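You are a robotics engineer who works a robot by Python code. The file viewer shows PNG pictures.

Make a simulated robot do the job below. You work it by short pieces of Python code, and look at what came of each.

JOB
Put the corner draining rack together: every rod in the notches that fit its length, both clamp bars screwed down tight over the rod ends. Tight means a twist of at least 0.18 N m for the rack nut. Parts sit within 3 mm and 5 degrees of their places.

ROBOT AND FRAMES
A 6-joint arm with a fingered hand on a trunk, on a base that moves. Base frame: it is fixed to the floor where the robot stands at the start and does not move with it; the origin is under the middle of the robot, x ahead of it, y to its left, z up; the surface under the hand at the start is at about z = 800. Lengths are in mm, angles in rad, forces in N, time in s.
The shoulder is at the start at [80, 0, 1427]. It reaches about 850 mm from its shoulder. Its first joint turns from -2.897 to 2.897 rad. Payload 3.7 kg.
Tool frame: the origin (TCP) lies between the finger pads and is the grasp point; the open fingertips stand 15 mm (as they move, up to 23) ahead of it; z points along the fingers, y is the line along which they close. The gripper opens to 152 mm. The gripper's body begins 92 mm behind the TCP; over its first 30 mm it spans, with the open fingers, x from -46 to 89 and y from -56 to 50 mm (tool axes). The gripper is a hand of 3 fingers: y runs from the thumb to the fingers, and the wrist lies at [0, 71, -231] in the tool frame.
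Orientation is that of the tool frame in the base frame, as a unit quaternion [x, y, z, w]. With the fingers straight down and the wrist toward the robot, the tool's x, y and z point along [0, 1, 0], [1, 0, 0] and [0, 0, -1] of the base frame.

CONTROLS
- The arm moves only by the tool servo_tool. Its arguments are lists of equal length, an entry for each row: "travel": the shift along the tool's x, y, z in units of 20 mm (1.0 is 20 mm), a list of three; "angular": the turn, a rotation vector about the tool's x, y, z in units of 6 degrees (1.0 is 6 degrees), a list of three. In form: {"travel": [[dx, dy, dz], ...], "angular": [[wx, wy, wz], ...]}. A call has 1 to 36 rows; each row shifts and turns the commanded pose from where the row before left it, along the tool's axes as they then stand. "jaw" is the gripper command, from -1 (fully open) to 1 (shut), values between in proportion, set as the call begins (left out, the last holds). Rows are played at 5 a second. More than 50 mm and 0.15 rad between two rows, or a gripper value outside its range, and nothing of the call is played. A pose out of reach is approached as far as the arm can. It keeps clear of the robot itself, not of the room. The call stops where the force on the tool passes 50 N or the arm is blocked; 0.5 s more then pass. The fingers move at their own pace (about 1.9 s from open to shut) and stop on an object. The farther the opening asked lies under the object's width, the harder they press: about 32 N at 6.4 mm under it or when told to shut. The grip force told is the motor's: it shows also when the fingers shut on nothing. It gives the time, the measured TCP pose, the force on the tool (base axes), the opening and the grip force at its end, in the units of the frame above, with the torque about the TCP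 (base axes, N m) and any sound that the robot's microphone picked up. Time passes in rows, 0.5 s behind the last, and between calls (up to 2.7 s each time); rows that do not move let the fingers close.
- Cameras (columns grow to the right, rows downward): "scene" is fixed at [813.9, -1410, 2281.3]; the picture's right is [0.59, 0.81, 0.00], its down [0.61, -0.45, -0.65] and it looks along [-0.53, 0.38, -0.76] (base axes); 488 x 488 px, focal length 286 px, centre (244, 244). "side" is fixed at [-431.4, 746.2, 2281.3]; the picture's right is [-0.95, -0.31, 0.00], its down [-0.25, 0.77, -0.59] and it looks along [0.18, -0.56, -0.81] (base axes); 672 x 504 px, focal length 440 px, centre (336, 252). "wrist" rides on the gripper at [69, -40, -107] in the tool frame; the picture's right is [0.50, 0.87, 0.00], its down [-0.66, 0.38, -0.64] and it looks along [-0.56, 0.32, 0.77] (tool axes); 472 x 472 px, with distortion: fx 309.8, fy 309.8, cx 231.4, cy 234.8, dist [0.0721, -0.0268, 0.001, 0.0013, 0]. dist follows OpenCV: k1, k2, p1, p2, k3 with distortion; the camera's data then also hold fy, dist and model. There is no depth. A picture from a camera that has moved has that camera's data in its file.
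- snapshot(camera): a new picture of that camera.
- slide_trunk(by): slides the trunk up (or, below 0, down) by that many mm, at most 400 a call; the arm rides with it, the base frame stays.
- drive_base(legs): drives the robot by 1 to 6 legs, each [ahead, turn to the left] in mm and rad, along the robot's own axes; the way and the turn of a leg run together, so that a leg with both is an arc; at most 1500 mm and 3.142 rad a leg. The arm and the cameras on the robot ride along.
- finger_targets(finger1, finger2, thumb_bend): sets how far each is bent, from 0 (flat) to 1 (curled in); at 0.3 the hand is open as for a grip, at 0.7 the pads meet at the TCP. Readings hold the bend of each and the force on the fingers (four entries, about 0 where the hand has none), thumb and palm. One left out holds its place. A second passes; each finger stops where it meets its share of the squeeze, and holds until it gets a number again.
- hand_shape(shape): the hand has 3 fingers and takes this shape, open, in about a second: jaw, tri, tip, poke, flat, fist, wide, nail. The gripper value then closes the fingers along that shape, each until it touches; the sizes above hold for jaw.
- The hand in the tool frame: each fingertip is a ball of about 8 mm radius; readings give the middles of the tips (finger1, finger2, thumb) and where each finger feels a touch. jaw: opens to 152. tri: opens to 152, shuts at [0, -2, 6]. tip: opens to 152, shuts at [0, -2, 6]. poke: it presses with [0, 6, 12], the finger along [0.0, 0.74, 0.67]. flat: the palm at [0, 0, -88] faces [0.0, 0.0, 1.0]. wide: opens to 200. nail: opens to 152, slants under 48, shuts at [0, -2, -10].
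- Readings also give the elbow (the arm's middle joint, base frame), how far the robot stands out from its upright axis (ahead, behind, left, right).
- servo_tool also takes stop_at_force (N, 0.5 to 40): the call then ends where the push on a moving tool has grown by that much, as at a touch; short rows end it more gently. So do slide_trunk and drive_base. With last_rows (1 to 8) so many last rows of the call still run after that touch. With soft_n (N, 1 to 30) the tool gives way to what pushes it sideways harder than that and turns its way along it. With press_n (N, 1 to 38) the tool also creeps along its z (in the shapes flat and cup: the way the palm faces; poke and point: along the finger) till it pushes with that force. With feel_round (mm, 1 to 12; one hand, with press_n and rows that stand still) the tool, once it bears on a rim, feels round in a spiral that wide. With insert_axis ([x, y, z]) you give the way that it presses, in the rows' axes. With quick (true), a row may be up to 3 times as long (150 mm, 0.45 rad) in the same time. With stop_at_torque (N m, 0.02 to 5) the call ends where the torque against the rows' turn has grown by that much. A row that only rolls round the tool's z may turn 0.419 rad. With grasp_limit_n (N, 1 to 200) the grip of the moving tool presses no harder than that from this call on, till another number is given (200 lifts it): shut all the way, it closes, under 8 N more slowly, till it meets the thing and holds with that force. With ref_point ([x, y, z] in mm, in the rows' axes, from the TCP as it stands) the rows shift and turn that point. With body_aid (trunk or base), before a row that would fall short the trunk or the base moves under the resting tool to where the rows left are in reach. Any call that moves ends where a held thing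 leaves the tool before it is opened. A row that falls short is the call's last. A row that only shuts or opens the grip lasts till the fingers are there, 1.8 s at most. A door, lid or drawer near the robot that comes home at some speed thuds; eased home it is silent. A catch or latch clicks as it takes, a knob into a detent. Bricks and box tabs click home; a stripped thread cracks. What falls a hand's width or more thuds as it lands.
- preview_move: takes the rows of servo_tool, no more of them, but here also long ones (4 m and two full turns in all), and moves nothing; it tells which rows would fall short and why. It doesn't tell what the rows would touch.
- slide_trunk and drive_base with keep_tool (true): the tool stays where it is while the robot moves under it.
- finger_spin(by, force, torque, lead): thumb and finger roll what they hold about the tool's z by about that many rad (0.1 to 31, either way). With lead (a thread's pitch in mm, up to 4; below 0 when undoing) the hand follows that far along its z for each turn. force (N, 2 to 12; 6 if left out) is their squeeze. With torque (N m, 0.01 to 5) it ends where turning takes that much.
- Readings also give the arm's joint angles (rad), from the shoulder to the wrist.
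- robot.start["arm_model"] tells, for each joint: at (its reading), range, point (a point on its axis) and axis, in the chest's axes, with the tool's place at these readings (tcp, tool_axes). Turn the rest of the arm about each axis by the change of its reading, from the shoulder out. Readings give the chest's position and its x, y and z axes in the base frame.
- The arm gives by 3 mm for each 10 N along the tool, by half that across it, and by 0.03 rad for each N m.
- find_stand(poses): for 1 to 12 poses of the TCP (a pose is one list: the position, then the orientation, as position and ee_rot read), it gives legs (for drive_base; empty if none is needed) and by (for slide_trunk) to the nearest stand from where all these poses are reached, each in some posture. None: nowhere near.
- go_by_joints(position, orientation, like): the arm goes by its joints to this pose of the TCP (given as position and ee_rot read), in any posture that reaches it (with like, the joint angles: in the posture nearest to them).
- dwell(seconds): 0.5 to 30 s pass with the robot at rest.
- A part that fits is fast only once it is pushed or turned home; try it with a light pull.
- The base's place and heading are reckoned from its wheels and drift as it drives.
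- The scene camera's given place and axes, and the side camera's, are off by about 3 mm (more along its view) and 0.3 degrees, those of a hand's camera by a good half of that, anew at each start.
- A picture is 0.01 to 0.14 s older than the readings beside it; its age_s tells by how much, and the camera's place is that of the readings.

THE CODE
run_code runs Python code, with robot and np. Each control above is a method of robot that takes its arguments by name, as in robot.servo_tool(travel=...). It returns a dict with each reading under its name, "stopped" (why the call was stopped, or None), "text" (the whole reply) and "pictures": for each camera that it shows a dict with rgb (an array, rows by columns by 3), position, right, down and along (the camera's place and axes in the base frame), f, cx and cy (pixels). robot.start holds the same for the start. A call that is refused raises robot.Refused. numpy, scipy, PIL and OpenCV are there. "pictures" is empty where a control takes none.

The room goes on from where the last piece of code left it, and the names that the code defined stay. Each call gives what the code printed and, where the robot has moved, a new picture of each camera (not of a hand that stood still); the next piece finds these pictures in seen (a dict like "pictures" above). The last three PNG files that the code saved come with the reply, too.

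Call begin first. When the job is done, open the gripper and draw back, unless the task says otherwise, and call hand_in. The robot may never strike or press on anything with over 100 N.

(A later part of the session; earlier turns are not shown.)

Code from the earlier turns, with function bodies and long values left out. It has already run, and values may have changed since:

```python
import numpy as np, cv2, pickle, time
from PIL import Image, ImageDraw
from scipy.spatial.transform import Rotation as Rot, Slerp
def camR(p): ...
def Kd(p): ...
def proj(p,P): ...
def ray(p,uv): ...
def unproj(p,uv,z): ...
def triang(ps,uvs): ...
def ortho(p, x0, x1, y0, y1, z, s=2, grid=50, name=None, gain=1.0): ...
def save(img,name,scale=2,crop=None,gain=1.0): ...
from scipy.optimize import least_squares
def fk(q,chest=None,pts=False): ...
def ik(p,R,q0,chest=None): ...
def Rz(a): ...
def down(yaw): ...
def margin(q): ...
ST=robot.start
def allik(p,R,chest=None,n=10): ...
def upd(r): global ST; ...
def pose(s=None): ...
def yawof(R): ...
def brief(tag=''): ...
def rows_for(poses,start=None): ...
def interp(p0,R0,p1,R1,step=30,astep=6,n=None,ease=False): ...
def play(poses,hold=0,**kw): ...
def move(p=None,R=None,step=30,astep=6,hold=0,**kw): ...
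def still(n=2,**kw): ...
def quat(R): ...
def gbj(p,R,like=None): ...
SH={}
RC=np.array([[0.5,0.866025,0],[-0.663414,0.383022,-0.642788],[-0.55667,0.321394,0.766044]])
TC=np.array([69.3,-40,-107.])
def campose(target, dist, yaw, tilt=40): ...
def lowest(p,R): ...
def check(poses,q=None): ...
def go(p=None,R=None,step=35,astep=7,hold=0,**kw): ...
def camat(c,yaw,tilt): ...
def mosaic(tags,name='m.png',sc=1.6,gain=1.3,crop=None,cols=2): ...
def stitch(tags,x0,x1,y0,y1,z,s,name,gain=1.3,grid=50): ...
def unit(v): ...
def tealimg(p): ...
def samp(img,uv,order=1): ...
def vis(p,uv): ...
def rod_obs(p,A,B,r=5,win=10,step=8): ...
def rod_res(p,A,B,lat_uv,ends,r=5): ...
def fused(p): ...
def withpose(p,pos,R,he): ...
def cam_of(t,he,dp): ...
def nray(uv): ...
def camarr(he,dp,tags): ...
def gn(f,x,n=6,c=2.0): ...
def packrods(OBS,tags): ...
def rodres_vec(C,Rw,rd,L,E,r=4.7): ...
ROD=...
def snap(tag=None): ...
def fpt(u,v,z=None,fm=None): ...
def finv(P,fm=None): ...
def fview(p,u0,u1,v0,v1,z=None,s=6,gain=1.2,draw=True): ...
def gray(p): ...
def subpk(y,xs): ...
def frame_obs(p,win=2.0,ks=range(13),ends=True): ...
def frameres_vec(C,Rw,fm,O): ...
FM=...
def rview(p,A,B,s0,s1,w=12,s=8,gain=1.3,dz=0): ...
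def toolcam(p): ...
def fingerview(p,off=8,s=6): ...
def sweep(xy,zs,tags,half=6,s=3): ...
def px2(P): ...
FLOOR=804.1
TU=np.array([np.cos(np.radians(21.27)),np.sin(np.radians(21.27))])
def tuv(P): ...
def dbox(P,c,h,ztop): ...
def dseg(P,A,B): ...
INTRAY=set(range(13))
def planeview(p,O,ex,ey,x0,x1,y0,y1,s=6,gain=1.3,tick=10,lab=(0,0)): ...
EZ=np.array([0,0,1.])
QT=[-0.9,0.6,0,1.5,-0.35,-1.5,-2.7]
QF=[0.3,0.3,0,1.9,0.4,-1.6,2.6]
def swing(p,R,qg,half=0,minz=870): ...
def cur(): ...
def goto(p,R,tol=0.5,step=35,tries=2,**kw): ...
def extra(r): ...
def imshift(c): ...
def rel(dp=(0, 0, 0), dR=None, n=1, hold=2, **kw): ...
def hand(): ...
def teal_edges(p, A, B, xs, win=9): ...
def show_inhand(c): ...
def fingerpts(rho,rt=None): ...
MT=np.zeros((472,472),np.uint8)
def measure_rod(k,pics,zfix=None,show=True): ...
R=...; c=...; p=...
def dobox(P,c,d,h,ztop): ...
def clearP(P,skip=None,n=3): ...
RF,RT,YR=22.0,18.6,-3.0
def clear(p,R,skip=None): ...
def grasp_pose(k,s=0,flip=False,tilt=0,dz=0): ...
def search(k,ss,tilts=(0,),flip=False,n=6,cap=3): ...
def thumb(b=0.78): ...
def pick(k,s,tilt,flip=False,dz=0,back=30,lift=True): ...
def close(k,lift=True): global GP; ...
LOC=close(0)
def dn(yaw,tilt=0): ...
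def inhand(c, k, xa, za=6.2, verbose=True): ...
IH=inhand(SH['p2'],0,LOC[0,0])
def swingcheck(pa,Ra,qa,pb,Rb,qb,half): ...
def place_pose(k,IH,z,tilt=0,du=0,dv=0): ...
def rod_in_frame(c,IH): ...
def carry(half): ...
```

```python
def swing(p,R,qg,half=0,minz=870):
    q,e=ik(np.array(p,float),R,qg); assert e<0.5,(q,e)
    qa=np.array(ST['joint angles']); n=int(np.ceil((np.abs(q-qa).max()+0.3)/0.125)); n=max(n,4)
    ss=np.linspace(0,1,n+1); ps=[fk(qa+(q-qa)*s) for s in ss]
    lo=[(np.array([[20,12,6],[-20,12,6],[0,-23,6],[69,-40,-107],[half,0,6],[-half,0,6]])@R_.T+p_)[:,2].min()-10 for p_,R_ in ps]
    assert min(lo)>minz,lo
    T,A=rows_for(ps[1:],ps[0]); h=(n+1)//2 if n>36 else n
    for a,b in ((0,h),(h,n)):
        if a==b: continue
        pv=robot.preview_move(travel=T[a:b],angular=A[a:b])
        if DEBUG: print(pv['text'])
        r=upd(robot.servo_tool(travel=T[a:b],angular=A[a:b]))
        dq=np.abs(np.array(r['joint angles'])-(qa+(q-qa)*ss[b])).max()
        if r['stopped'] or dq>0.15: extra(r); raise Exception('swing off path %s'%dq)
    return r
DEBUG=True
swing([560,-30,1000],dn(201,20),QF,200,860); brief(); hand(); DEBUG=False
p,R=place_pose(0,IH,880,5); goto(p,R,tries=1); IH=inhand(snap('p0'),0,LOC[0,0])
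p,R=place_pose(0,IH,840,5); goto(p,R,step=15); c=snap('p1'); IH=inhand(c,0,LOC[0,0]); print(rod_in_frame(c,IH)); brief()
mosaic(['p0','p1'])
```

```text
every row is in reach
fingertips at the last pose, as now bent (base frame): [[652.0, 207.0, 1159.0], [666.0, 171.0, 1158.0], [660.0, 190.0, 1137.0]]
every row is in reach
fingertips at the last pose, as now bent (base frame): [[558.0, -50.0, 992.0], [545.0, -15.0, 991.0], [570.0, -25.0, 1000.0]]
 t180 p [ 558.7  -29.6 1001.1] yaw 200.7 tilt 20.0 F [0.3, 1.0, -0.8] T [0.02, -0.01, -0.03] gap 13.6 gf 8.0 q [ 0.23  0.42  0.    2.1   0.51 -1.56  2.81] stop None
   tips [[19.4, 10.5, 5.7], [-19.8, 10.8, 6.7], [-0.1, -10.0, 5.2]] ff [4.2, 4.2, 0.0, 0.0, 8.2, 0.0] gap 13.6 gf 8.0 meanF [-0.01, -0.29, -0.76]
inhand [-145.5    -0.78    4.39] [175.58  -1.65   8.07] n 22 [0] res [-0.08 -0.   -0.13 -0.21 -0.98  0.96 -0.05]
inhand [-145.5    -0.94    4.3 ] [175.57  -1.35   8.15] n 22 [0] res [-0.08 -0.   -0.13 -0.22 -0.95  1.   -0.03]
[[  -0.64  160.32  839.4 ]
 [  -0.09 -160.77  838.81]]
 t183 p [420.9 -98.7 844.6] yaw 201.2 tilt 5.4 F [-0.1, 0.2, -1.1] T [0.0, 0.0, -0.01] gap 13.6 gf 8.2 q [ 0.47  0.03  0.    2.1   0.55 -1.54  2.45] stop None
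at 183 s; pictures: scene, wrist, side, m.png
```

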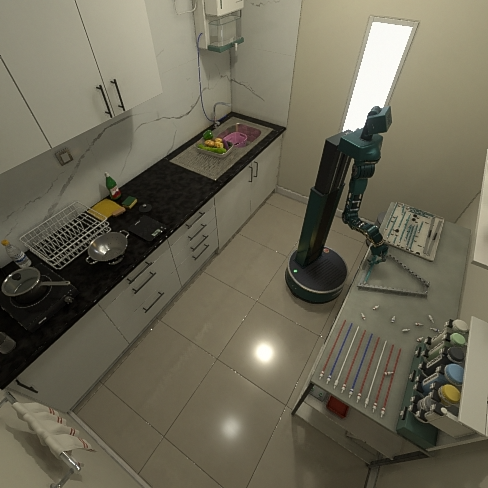

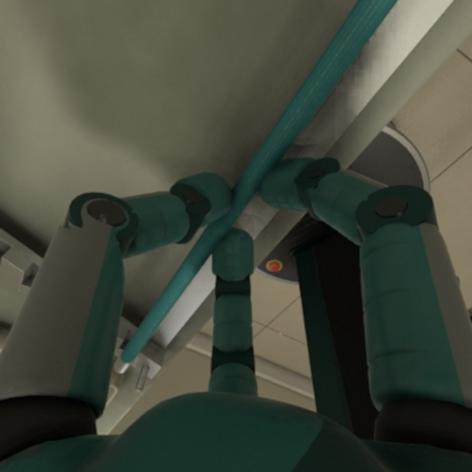

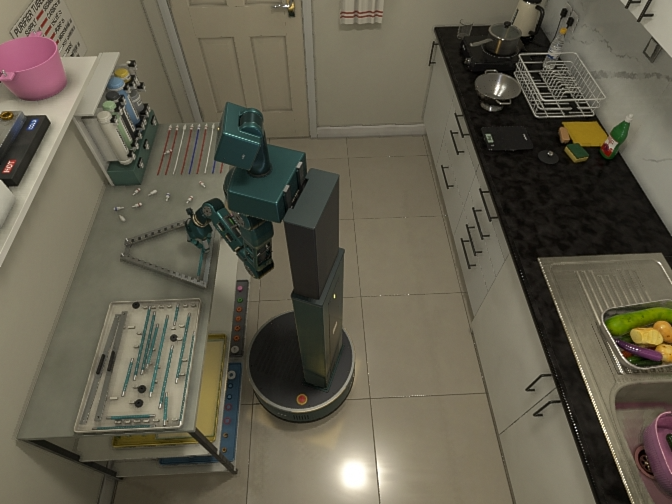

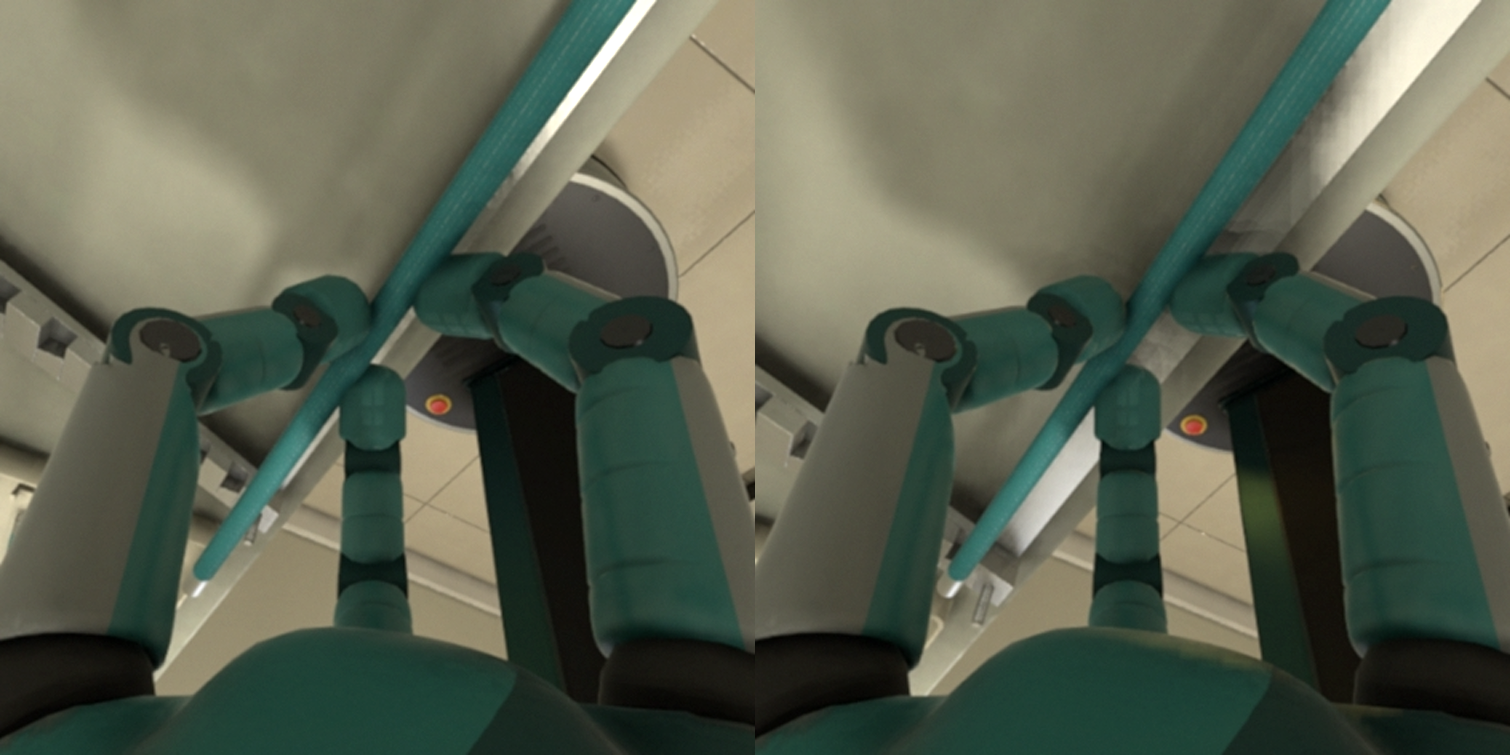

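```python
p,R=place_pose(0,IH,832,5); goto(p,R,step=3,stop_at_force=3,tries=1); c=snap('p0'); I2=inhand(c,0,LOC[0,0]); print(rod_in_frame(c,I2)); brief()
p,R=place_pose(0,IH,824.5,5); goto(p,R,step=2,stop_at_force=3,tries=1); c=snap('p1'); I2=inhand(c,0,LOC[0,0]); print(rod_in_frame(c,I2)); brief(); hand()
mosaic(['p0','p1'],sc=5,crop=(70,280,220,420))
```

```text
inhand [-145.49   -0.06    4.83] [175.59  -2.39   7.64] n 22 [0] res [-0.06 -0.   -0.1  -0.14 -0.94  0.73 -0.14]
[[   0.47  160.31  831.  ]
 [   0.76 -160.78  832.88]]
 t184 p [421.8 -97.4 837.7] yaw 201.0 tilt 4.9 F [-0.8, -1.0, -1.2] T [0.01, -0.01, 0.01] gap 13.5 gf 8.4 q [ 0.46  0.02  0.    2.08  0.54 -1.51  2.45] stop None
inhand [-145.42    0.53    6.53] [175.66  -2.84   6.08] n 22 [0] res [ 0.01 -0.    0.02  0.19 -0.86 -0.12 -0.21]
[[  -0.61  160.71  824.16]
 [   0.23 -160.37  827.39]]
 t186 p [420.5 -97.6 831.5] yaw 200.8 tilt 4.7 F [1.5, 0.2, -0.5] T [-0.02, -0.02, 0.06] gap 13.0 gf 7.7 q [ 0.46  0.02  0.    2.06  0.54 -1.5   2.44] stop None
   tips [[19.4, 10.5, 5.7], [-19.8, 10.8, 6.7], [-0.1, -10.0, 5.2]] ff [3.2, 4.1, 0.0, 0.1, 8.7, 0.1] gap 13.0 gf 7.7 meanF [1.24, 0.51, -0.49]
at 186 s; pictures: scene, wrist, side, m.png
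```

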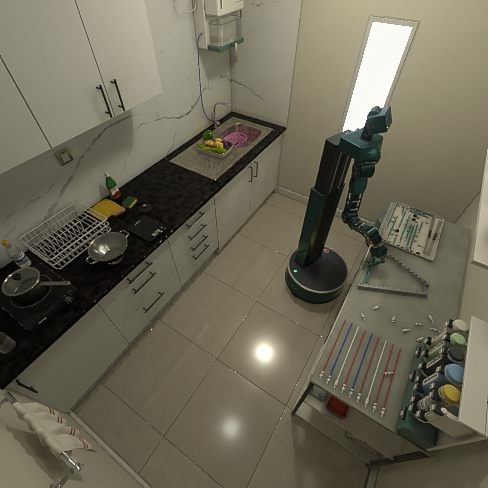

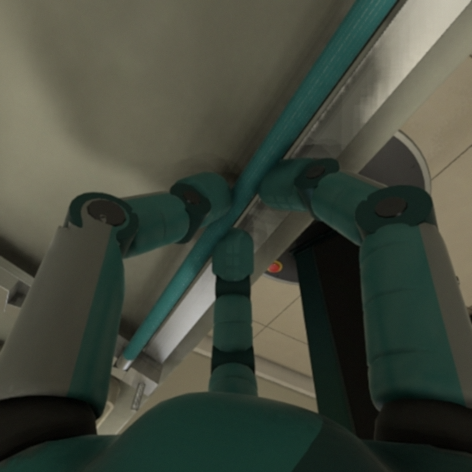

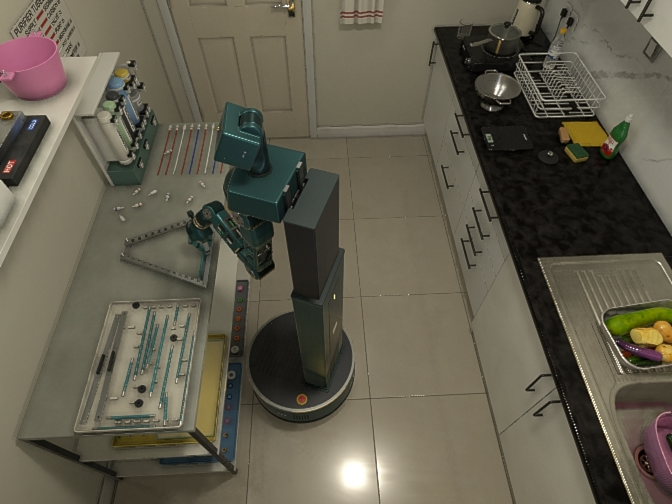

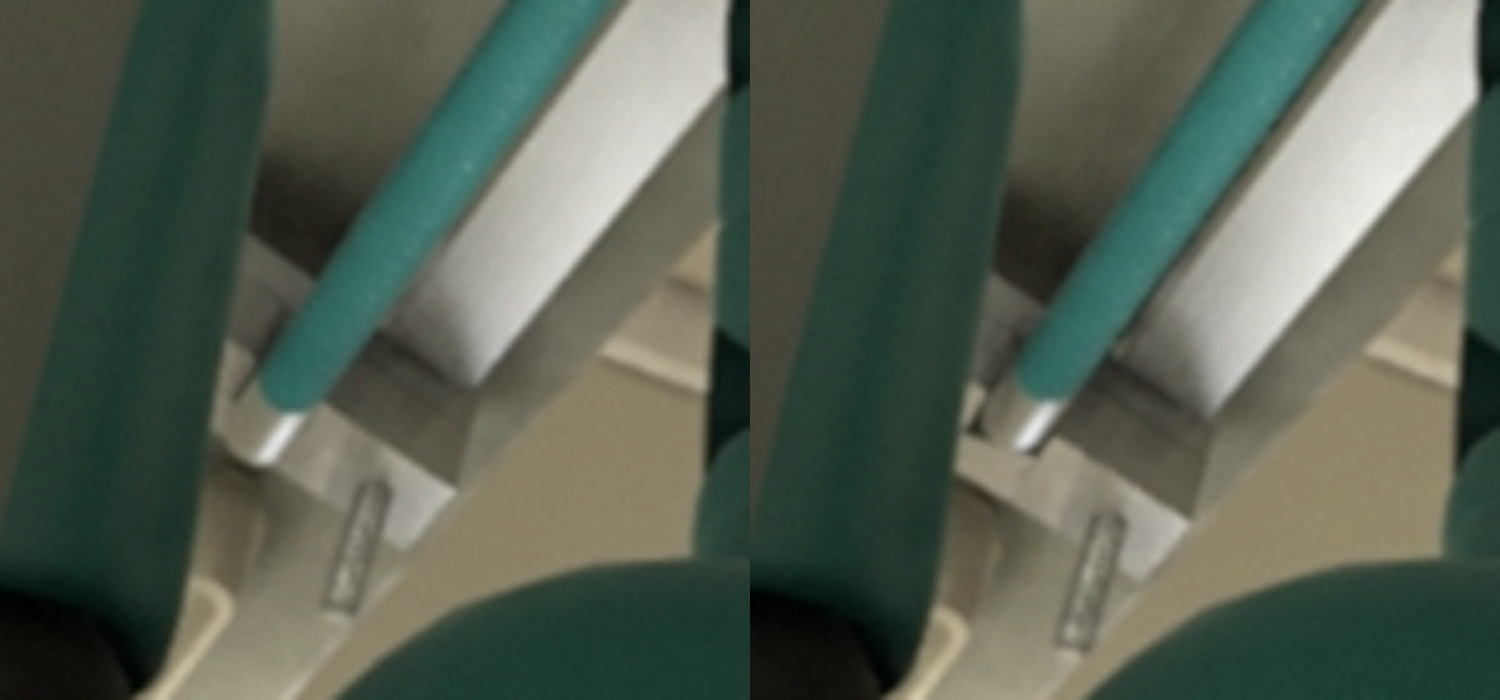

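```python
rel(np.r_[TU*0.5,-1.5],n=2,stop_at_force=3); c=snap(); I2=inhand(c,0,LOC[0,0]); print(rod_in_frame(c,I2)); hand()
thumb(0.65); hand()
rel(np.r_[-TU*2,1]); rel((0,0,40),n=5)
def look_end(k,sg,tag,h=120,tilt=10):
    # camera nearly above the notch
    tgt=fpt(k*FM[4],sg*(FM[5]-k*FM[6]-10)); R=dn(FM[2]+180+(25 if sg>0 else 0),tilt)
    # put the notch at pixel (236,70)
    v=R@RC.T@nray([236,70])[0]; c=tgt-v*(h+50)/-v[2]; p=c-R@TC
    goto(p,R,tries=1); c=snap(tag); c['mask']=MT; return c,p
c,p=look_end(0,-1,'p0'); print(p)
c,p=look_end(0,1,'p1'); print(p)
Image.fromarray(np.hstack([fview(SH['p0'],-40,50,-200,-120,s=8),fview(SH['p1'],-40,50,120,200,s=8)])).save('m.png')
```

```text
>> touch: [[18.1, 5.1, 7.1], [-19.9, 5.2, 7.9], [-0.1, -5.5, 6.4]] | stopped in row 4: the force on the tool changed by as much as was asked; the commanded pose now lies on the row's line, as far along as the tool got
inhand [-145.42    0.55    6.59] [175.66  -2.59   6.02] n 22 [0] res [ 0.02 -0.    0.02  0.19 -0.78 -0.15 -0.2 ]
[[  -0.43  161.01  823.48]
 [   0.05 -160.08  826.51]]
   tips [[19.4, 11.4, 5.6], [-19.8, 10.8, 6.7], [-0.1, -10.0, 5.2]] ff [4.0, 4.4, 0.1, 0.1, 8.7, 0.0] gap 12.9 gf 8.4 meanF [-0.64, -0.13, 1.48]
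  >> touch: [-, [-16.9, 3.2, 6.4], -]
   tips [[19.0, 11.0, 6.4], [-17.0, 9.5, 5.7], [0.2, -16.7, 5.1]] ff [0.2, 1.4, 0.1, 0.0, 0.0, 0.1] gap 18.5 gf 0.7 meanF [-0.92, 0.02, 0.24]
[ 447.48 -242.96  884.98]
[318.76  50.83 884.98]
at 194 s; pictures: scene, wrist, side, m.png
```

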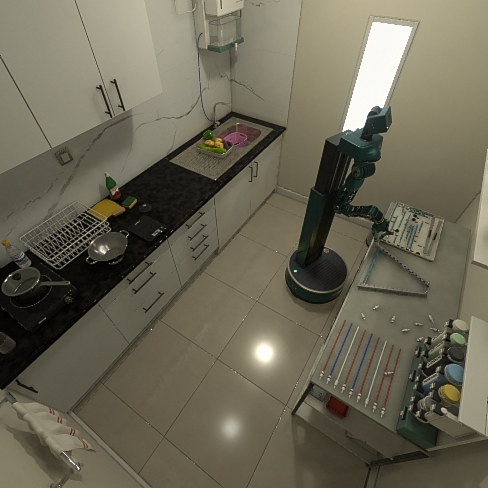

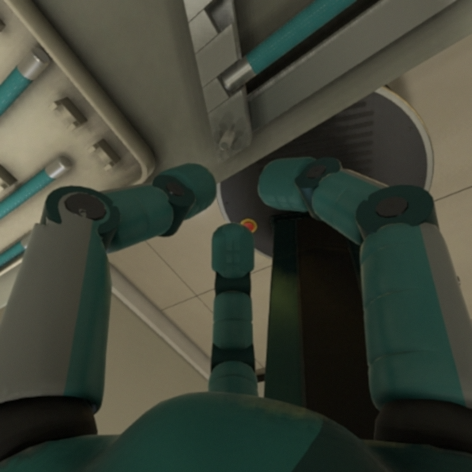

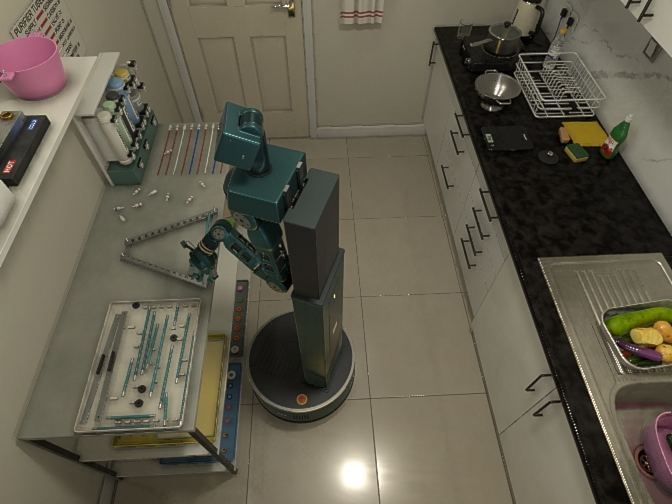

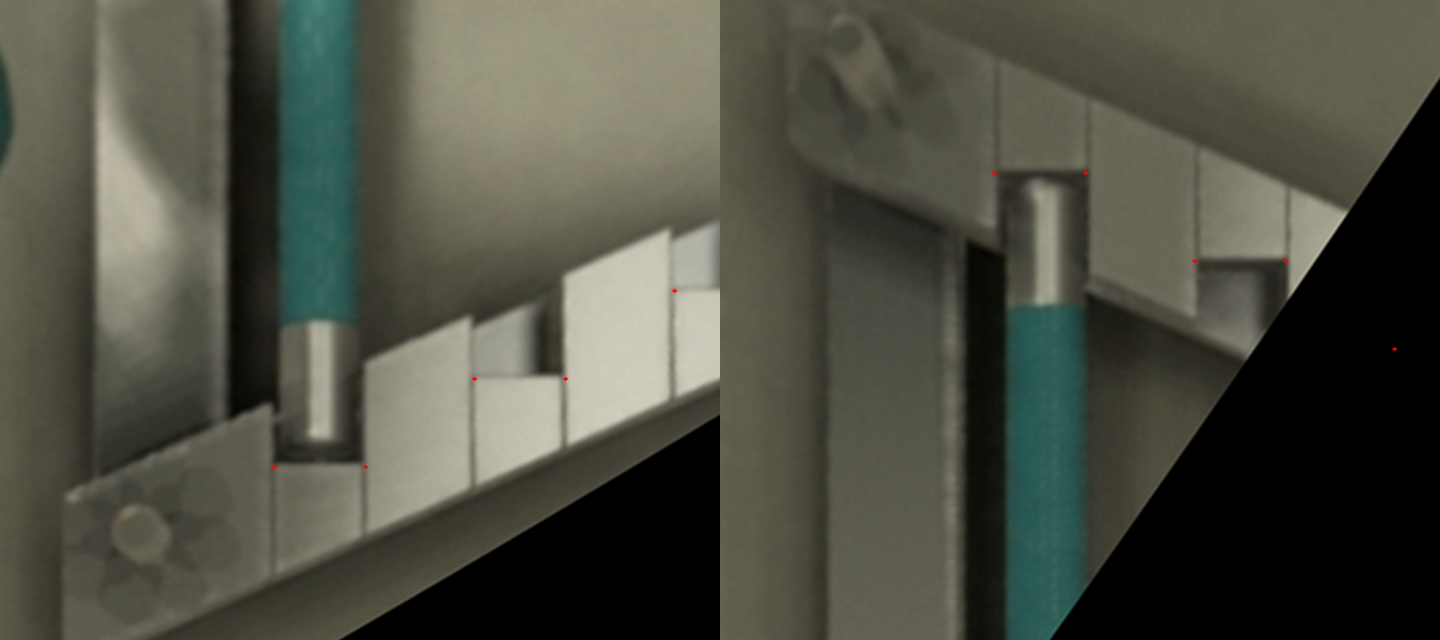

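```python
PLACED={0}
def nailpts(rho,rt):
    pts=[]
    for az,r_ in ((30,rho),(150,rho),(270,rt)):
        e=np.array([np.cos(np.radians(az)),np.sin(np.radians(az)),0]); t=np.array([-e[1],e[0],0])
        for s in (0,4,8):
            for w in (-5,0,5): pts.append(e*(r_-1+s*.79)+t*w+[0,0,15.4-s*.62])
    return np.array(pts)
def clear(p,R,skip=None):
    a=clearP(fingerpts(RF,RT)@R.T+p,skip,8); b=[(round(v+7.5,1),n) for v,n in clearP(nailpts(RF,RT)@R.T+p,skip,8)]
    d={}
    for v,n in a+b: d[n]=min(v,d.get(n,99))
    return sorted((v,n) for n,v in d.items())[:3]
def grasp_pose(k,s=0,flip=False,tilt=0,dz=0):
    A,B=ROD[k]; x=unit(B-A)*(-1 if flip else 1); z=unit(np.array([0,0,-1.])+x*x[2]); R=np.c_[x,np.cross(z,x),z]
    R=R@Rot.from_euler('x',tilt,degrees=True).as_matrix()
    c=(A+B)/2+x*s; p=c-R@np.array([0,YR,6.0+dz])
    low=(nailpts(RF,RT)@R.T+p)[:,2].min()
    if low<FLOOR: p=p-R[:,2]*(FLOOR-low)
    return p,R
def to_tray():
    p,R=pose(); go([p[0],p[1],max(p[2],890)],R); go([540,-40,950],dn(201,15)); swing([470,340,950],dn(201,15),QT,0,860)
def openfingers():
    r=upd(robot.finger_targets(finger1=0.63,finger2=0.63,thumb_bend=0.645)); return r
to_tray(); openfingers(); hand()
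def view(c_xy,yaw=201,tilt=15,z=880,tag=None):
    R=dn(yaw,tilt); c=np.r_[c_xy,0]; off=R@TC; p=np.r_[np.array(c_xy)-off[:2],z]
    goto(p,R,tries=1); c=snap(tag); c['mask']=MT; return c
pics=[view((440,420),z=900,tag='p0'),view((455,280),z=900,tag='p1')]
for k in (10,8,3,5,2): measure_rod(k,pics)
mosaic(['p0','p1'])
search(8,range(-40,41,4),(0,5,10,15,20)); search(10,range(-20,21,4))
```

```text
tips [[19.0, 11.0, 6.4], [-18.7, 10.5, 6.3], [0.2, -20.0, 5.8]] ff [0.0, 0.0, 0.1, 0.0, 0.0, 0.0] gap 21.3 gf 0.0 meanF [0.13, -0.08, 0.41]
rod 10 moved [-1.53 -0.48 -0.01 -0.79 -0.49 -0.01] uv [556.58 369.6  554.89 268.51] n [(4, []), (2, [])] rms 0.15
rod 8 moved [ 0.36 -0.17 -0.   -0.7  -0.58 -0.  ] uv [488.96 245.71 488.68 101.45] n [(2, [0]), (3, [1])] rms 0.04
rod 3 moved [ 0.38  0.18 -0.03 -1.29 -0.5  -0.01] uv [530.7  278.38 531.91  23.28] n [(9, []), (12, [])] rms 0.22
rod 5 moved [ 0.4   0.02 -0.03 -0.96 -0.64 -0.01] uv [509.64 259.51 509.4   48.41] n [(7, [0]), (11, [])] rms 0.22
rod 2 moved [-0.21 -0.16 -0.01 -0.64 -0.45 -0.  ] uv [458.21 343.55 458.93  66.81] n [(2, [0]), (11, [])] rms 0.10
8 (0.6, -20, 5, [(0.6, 'rod5'), (1.0, 'cr14'), (1.2, 'rod2')])
8 (-0.4, -8, 5, [(-0.4, 'rod5'), (-0.3, 'cr14'), (0.8, 'rod2')])
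8 (-0.3, -16, 5, [(-0.3, 'cr14'), (0.3, 'rod5'), (1.1, 'rod2')])
8 (-0.4, -12, 5, [(-0.4, 'cr14'), (-0.1, 'rod5'), (0.9, 'rod2')])
8 (-0.4, -20, 0, [(-0.4, 'rod5'), (0.8, 'cr14'), (2.6, 'rod2')])
8 (-0.2, -40, 0, [(-0.2, 'cr14'), (0.0, 'cr13'), (1.3, 'rod5')])
10 (4.0, -8, 0, [(4.0, 'rod3'), (5.3, 'cr7'), (8.6, 'cr8')])
10 (3.9, -12, 0, [(3.9, 'cr7'), (6.3, 'rod3'), (6.5, 'cr8')])
10 (3.1, -16, 0, [(3.1, 'cr7'), (4.6, 'cr8'), (7.9, 'sup0')])
10 (2.9, -20, 0, [(2.9, 'cr7'), (3.1, 'cr8'), (3.9, 'sup0')])
10 (2.1, -4, 0, [(2.1, 'rod3'), (7.7, 'cr7'), (10.7, 'cr8')])
10 (0.5, 0, 0, [(0.5, 'rod3'), (10.7, 'cr7'), (11.9, 'bar0')])
at 212 s; pictures: scene, wrist, side, m.png
```

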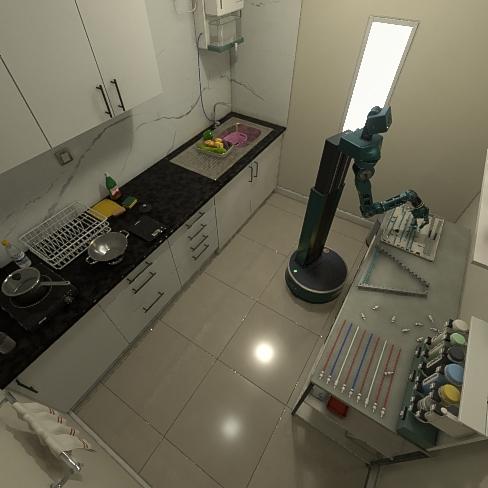

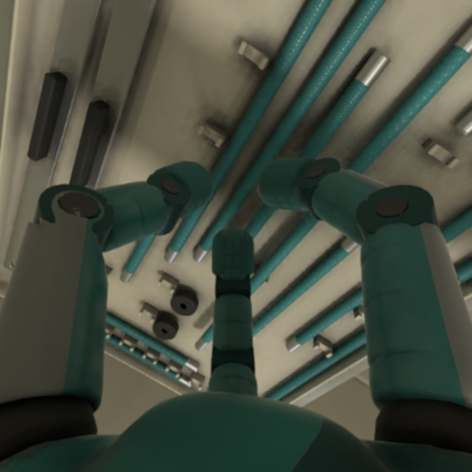

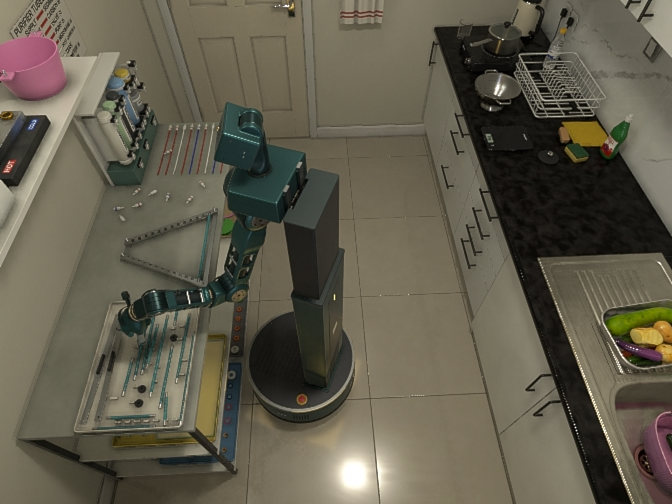

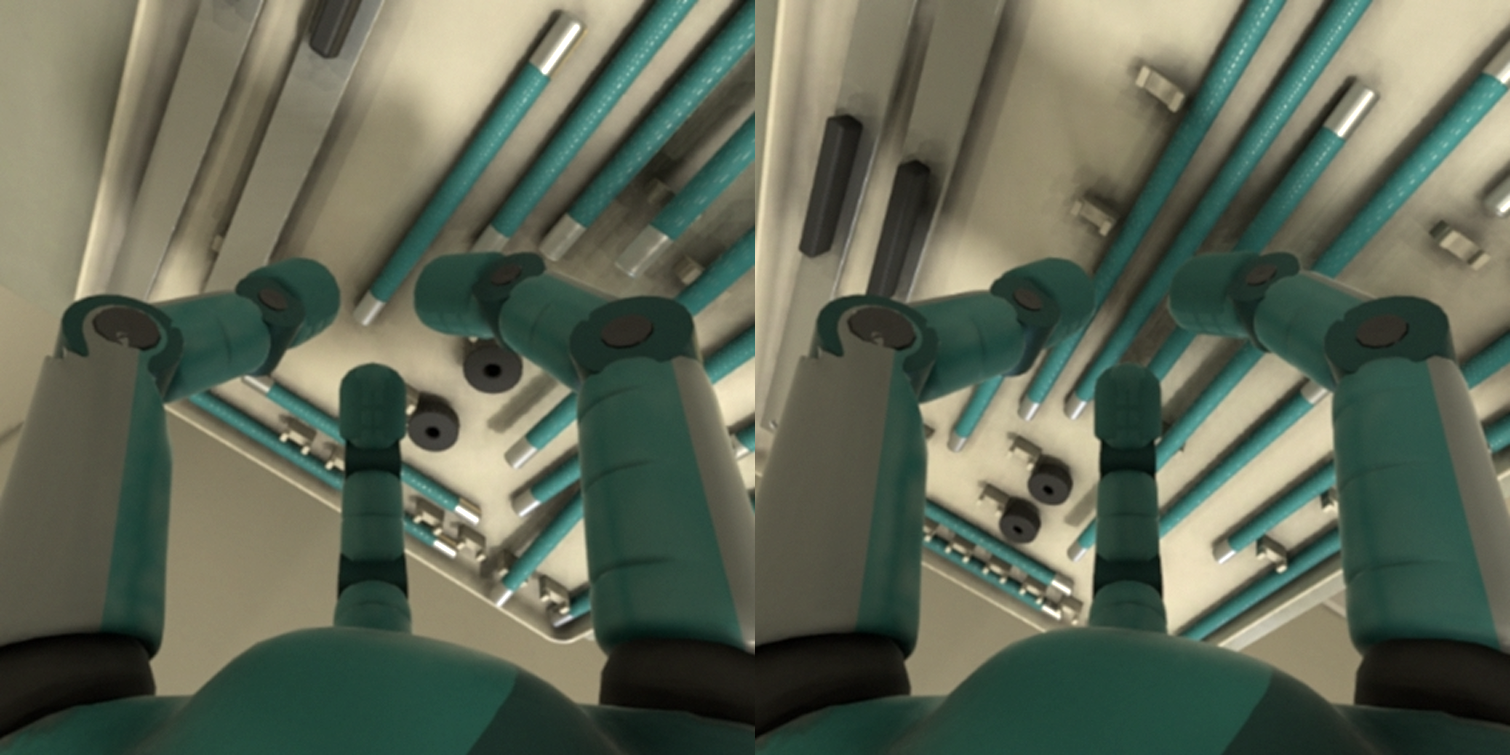

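```python
def coarse_rod(k,pics,lat=25,ax=12):
    A,B=ROD[k]; d=unit(B-A); n=unit(np.cross(EZ,d)); L=np.linalg.norm(B-A); best=(-9,)
    ss=np.arange(-ax-14,L+ax+14.1,2); ws=np.arange(-lat-22,lat+22.1,1); M=[]
    for c in pics:
        uv=proj(c,A+d*ss[:,None,None]+n*ws[None,:,None]); t=np.clip(samp(tealimg(c),uv),0,.4); t[~vis(c,uv)]=np.nan; M.append(t)
    with np.errstate(all='ignore'):
        import warnings; warnings.simplefilter('ignore'); M=np.nan_to_num(np.nanmean(M,0)-0.2)
    i=np.arange(len(ss))
    for a in range(-lat,lat+1):
        for b in range(-lat,lat+1):
            w=a+(b-a)*ss/L; j=np.clip(np.round(w-ws[0]).astype(int),3,len(ws)-4); t=(M[i,j]+M[i,j-3]+M[i,j+3])/3
            for x in range(-ax,ax+1,2):
                ins=(ss>x)&(ss<x+L); cap=((ss>x-14)&(ss<x))|((ss>x+L)&(ss<x+L+14))
                sc=t[ins].sum()-t[cap].sum()-0.004*(abs(a)+abs(b)+abs(x))
                if sc>best[0]: best=(sc,a,b,x)
    _,a,b,x=best; ROD[k]=np.array([A+n*a+d*x,B+n*b+d*x]); print('coarse',k,best)
def overlay(c,ks=None,sc=1.6):
    im=save(c['rgb'],None,sc,gain=1.3).copy()
    for k in (INTRAY if ks is None else ks):
        uv=proj(c,np.linspace(*ROD[k],12))
        for q in uv:
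            if np.isfinite(q).all(): cv2.circle(im,tuple(((q+.5)*sc-.5).round().astype(int)),1,(255,0,0),-1)
        q=uv[5]
        if np.isfinite(q).all(): cv2.putText(im,str(k),tuple((q*sc+5).astype(int)),0,.5,(255,255,0))
    return im
def over(pics,name='m.png',ks=None): Image.fromarray(np.hstack([overlay(c,ks) for c in pics])).save(name)
coarse_rod(10,pics); measure_rod(10,pics); over(pics); search(10,range(-20,21,4))
```

```text
coarse 10 (np.float64(5.860247458289039), -3, 1, 12)
rod 10 moved [ 2.2   0.8  -0.   -0.89 -0.34 -0.  ] uv [555.72 357.6  554.74 256.5 ] n [(4, []), (3, [])] rms 0.07
10 (3.9, -20, 0, [(3.9, 'rod3'), (5.1, 'cr7'), (8.3, 'cr8')])
10 (1.9, -16, 0, [(1.9, 'rod3'), (7.6, 'cr7'), (10.6, 'cr8')])
10 (0.3, -12, 0, [(0.3, 'rod3'), (10.6, 'cr7'), (12.3, 'bar0')])
10 (-0.7, -8, 0, [(-0.7, 'rod3'), (11.4, 'cr8'), (12.3, 'bar0')])
10 (-1.5, -4, 0, [(-1.5, 'rod3'), (9.0, 'cr8'), (12.3, 'bar0')])
10 (-1.6, 0, 0, [(-1.6, 'rod3'), (7.0, 'cr8'), (12.4, 'bar0')])
at 212 s; pictures: m.png
```

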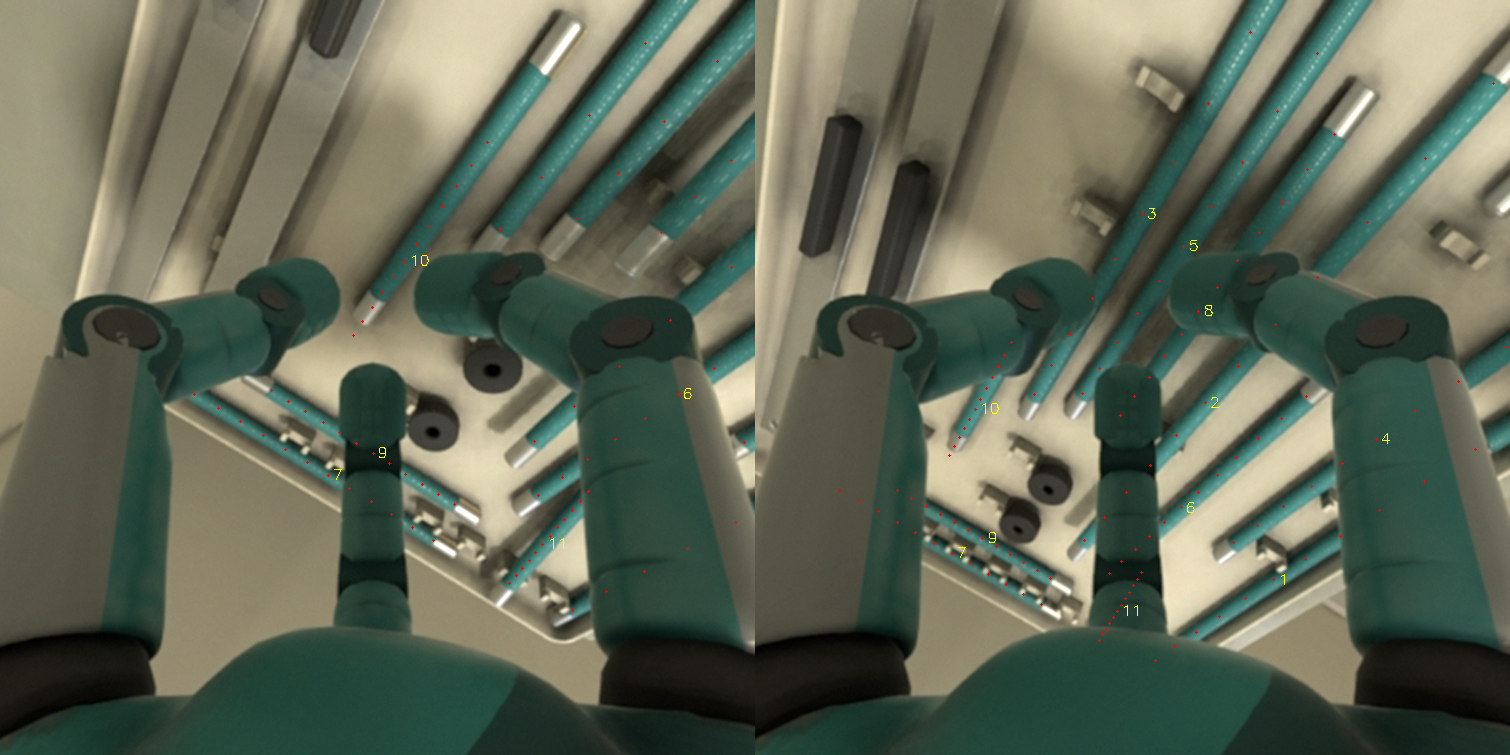

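```python
coarse_rod(10,pics,lat=6,ax=40); measure_rod(10,pics); search(10,range(-40,41,4),n=3)
search(8,range(-28,30,2),(0,4,8,12),n=8)
```

```text
coarse 10 (np.float64(11.95495276891236), 0, 0, 26)
rod 10 moved [ 0.11  0.15  0.04 -0.32 -0.21 -0.  ] uv [555.62 331.7  554.12 230.42] n [(7, [1]), (2, [0])] rms 0.12
10 (1.0, -40, 0, [(1.0, 'rod3'), (9.0, 'cr7'), (11.8, 'cr8')])
10 (-0.3, -36, 0, [(-0.3, 'rod3'), (12.2, 'bar0'), (12.2, 'cr7')])
10 (-1.5, -32, 0, [(-1.5, 'rod3'), (10.3, 'cr8'), (12.3, 'bar0')])
8 (0.4, -20, 4, [(0.4, 'rod5'), (1.0, 'cr14'), (1.5, 'rod2')])
8 (0.4, -22, 4, [(0.4, 'cr14'), (0.6, 'rod5'), (1.6, 'rod2')])
8 (0.3, -20, 8, [(0.3, 'rod2'), (0.9, 'rod5'), (1.2, 'cr14')])
8 (0.3, -22, 8, [(0.3, 'cr14'), (0.4, 'rod2'), (1.0, 'rod5')])
8 (0.1, -18, 4, [(0.1, 'cr14'), (0.2, 'rod5'), (1.4, 'rod2')])
8 (0.2, -18, 8, [(0.2, 'rod2'), (0.4, 'cr14'), (0.8, 'rod5')])
8 (-0.0, -16, 8, [(-0.0, 'cr14'), (0.1, 'rod2'), (0.7, 'rod5')])
8 (-0.2, -6, 8, [(-0.2, 'rod2'), (0.1, 'rod5'), (0.5, 'cr14')])
at 212 s; pictures: none, as the robot has not moved
```

```python
def clear(p,R,skip=None):
    P=np.vstack([fingerpts(RF,RT),fingerpts(RF,14.5),fingerpts(RF,10.3)]); N=np.vstack([nailpts(RF,RT),nailpts(RF,14.5),nailpts(RF,10.3)])
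    a=clearP(P@R.T+p,skip,8); b=[(round(v+7.5,1),n) for v,n in clearP(N@R.T+p,skip,8)]
    d={}
    for v,n in a+b: d[n]=min(v,d.get(n,99))
    return sorted((v,n) for n,v in d.items())[:3]
def search(k,ss,tilts=(0,),flip=False,n=6,cap=3,dzs=(0,)):
    res=[]
    for s in ss:
        for tl in tilts:
          for dz in dzs:
            p,R=grasp_pose(k,s,flip,tl,dz); c=clear(p,R,k); sc=min(v+(2.5 if nm.startswith('rod') else 0) for v,nm in c); res.append((round(sc,1),int(s),tl,dz,c[:3]))
    res.sort(key=lambda r:-min(r[0],cap)+abs(r[1])*.02+abs(r[2])*.03+r[3]*.3)
    for r in res[:n]: print(k,r)
search(8,range(-50,40,2),(0,5,10),n=8,dzs=(0,2))
```

```text
8 (1.8, 20, 10, 0, [(-0.7, 'rod2'), (0.4, 'rod5'), (3.2, 'cr14')])
8 (1.9, 26, 10, 0, [(-0.6, 'rod2'), (0.5, 'rod5'), (7.7, 'cr14')])
8 (1.8, 22, 10, 0, [(-0.7, 'rod2'), (0.5, 'rod5'), (4.6, 'cr14')])
8 (2.0, 32, 10, 0, [(-0.5, 'rod2'), (0.6, 'rod5'), (12.4, 'cr14')])
8 (2.1, 38, 10, 0, [(-0.4, 'rod2'), (0.6, 'rod5'), (16.5, 'rod3')])
8 (1.7, 18, 10, 0, [(-0.8, 'rod2'), (0.4, 'rod5'), (1.7, 'cr14')])
8 (1.9, 28, 10, 0, [(-0.6, 'rod2'), (0.5, 'rod5'), (9.3, 'cr14')])
8 (1.8, 24, 10, 0, [(-0.7, 'rod2'), (0.5, 'rod5'), (6.2, 'cr14')])
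at 212 s; pictures: none, as the robot has not moved
```

```python
def extra(r):
    keys=('clock','position','ee_rot','force','ft_torque','finger_gap','finger_force','shape','bend','finger forces','fingertips','joint angles','elbow','trunk travel','robot x','stands out','chest ','joints allow','mean force')
    t=[l[:70] if l.startswith('stopped') else l for l in r['text'].split('\n') if not l.startswith(keys)]
    if t: print('  >>',' | '.join(t))
def brief(tag=''):
    p,R=pose()
    print(tag,'t%.0f'%ST['clock'],'p',p,'yaw %.1f'%yawof(R),'tilt %.1f'%np.degrees(np.arccos(np.clip(-R[2,2],-1,1))),'F',ST['force'],'T',ST['ft_torque'],'gap',ST['finger_gap'],'gf',ST['finger_force'],'q',np.round(ST['joint angles'],2),'STOP' if ST.get('stopped') else '')
def pick(k,s,tilt,flip=False,dz=0,back=35,F=3):
    p,R=grasp_pose(k,s,flip,tilt,dz); print(clear(p,R,k))
    goto(p+[0,0,back],R,tries=1)
    goto(p-R[:,2]*16,R,step=8,tries=2,stop_at_force=F)
    r=goto(p,R,step=4,tries=1,stop_at_force=F); brief('down'); c=snap('p0'); e=c['pose'][0]-p; print('err',e,'rod in tool',((ROD[k]-c['pose'][0])@c['pose'][1]).ravel())
    return e[2]<1.8
def close(k,lift=True,h=30):
    global GP,ZA,LOC
    thumb()
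    if ST['finger forces'][4]<6: thumb()
    hand(); c=snap('p1'); GP=c['pose']
    LOC=(ROD[k]-GP[0])@GP[1]; ZA=np.interp(0,LOC[:,0],LOC[:,2]); print('expected in hand',LOC.ravel())
    inhand(c,k,LOC[0,0],ZA)
    if lift:
        rel((0,0,h),n=max(3,h//6),hold=3); hand(); return inhand(snap('p2'),k,LOC[0,0],ZA)
if pick(8,20,8,dz=0.3): IH=close(8)
mosaic(['p0','p1','p2'],cols=3,sc=1.1)
```

```text
[(-0.6, 'rod5'), (-0.3, 'rod2'), (3.1, 'cr14')]
  >> touch: [-, -, [4.9, -22.1, 15.3]] | stopped in row 5: the force on the tool changed by as much as was aske
down t217 p [395.6 319.2 826.8] yaw 200.2 tilt 10.1 F [-1.0, -0.6, 2.8] T [0.06, -0.07, 0.04] gap 21.8 gf 2.3 q [-0.84  0.18  0.    1.82 -0.3  -1.2  -2.62] STOP
err [-0.02  0.48  4.19] rod in tool [-91.61  -2.03  12.13  53.47  -2.41  11.68]
at 217 s; pictures: scene, wrist, side, m.png
```

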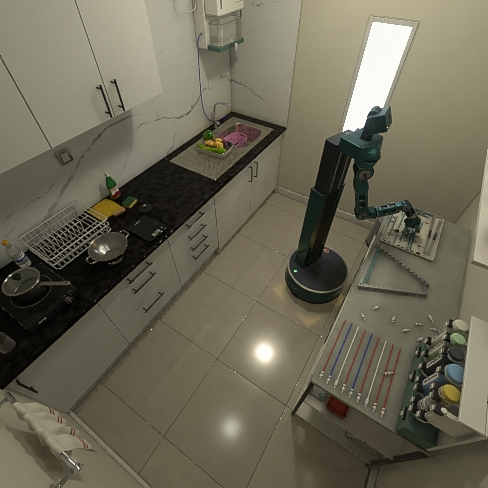

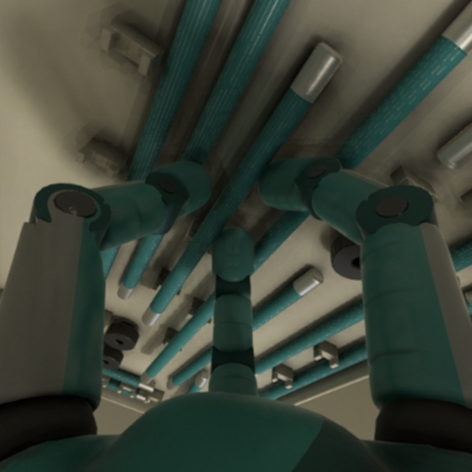

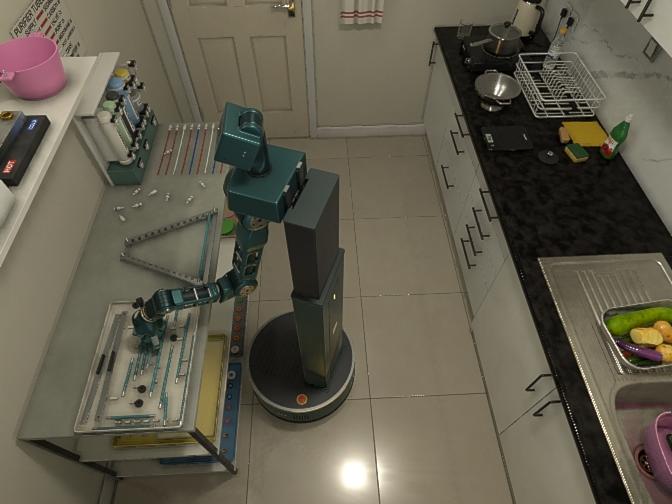

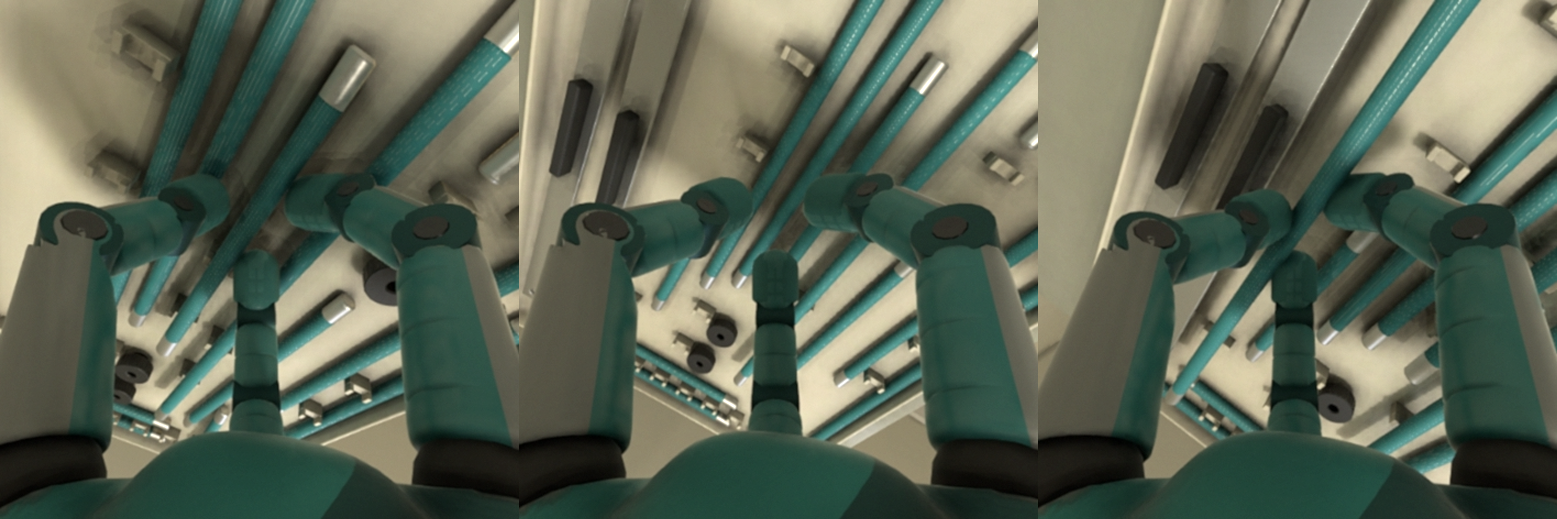

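```python
def fingerpts(rho,rt=None):
    pts=[]; rt=rho if rt is None else rt
    for az,r_ in ((30,rho),(150,rho),(270,rt)):
        e=np.array([np.cos(np.radians(az)),np.sin(np.radians(az)),0])
        for a,b in (((2.5,7),(17,-7.5)),((17,-7.5),(31,-40))):
            for s in np.linspace(0,1,9): pts.append(e*(r_+a[0]+(b[0]-a[0])*s)+[0,0,a[1]+(b[1]-a[1])*s])
    return np.array(pts)
def nailpts(rho,rt):
    pts=[]
    for az,r_ in ((30,rho),(150,rho),(270,rt)):
        e=np.array([np.cos(np.radians(az)),np.sin(np.radians(az)),0]); t=np.array([-e[1],e[0],0])
        for s in (0,3,6,9):
            for w in (-5,0,5): pts.append(e*(r_+2+s*.79)+t*w+[0,0,15.4-s*.62])
    return np.array(pts)
rel((0,0,2.5))
thumb(0.672); hand()
rel((0,0,-7),n=4,stop_at_force=3); brief(); hand(); c=snap('p0'); print('rod in tool',((ROD[8]-c['pose'][0])@c['pose'][1]).ravel())
mosaic(['p0'],cols=1,sc=2.2)
```

```text
tips [[19.0, 11.0, 6.4], [-18.4, 11.3, 5.7], [0.2, -14.2, 6.4]] ff [0.0, 0.0, 0.0, 0.0, 0.0, 0.0] gap 16.0 gf 0.1 meanF [0.04, -0.06, -0.02]
  >> touch: [[21.1, 14.7, 9.0], [-19.3, 2.8, 6.9], [0.5, -6.1, 7.4]] | stopped in row 6: the force on the tool changed by as much as was aske
 t221 p [397.6 318.8 823. ] yaw 200.2 tilt 10.0 F [0.3, -0.3, -0.4] T [0.06, -0.01, -0.03] gap 17.1 gf 1.8 q [-0.84  0.18  0.    1.81 -0.3  -1.19 -2.62] STOP
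   tips [[19.6, 11.5, 5.9], [-18.4, 11.3, 5.7], [0.2, -14.2, 6.4]] ff [0.6, 0.5, 0.0, 0.1, 0.8, 0.0] gap 17.1 gf 1.8 meanF [0.15, -0.44, 2.05]
rod in tool [-92.22  -1.48   8.83  52.86  -1.78   8.15]
at 221 s; pictures: scene, wrist, side, m.png
```

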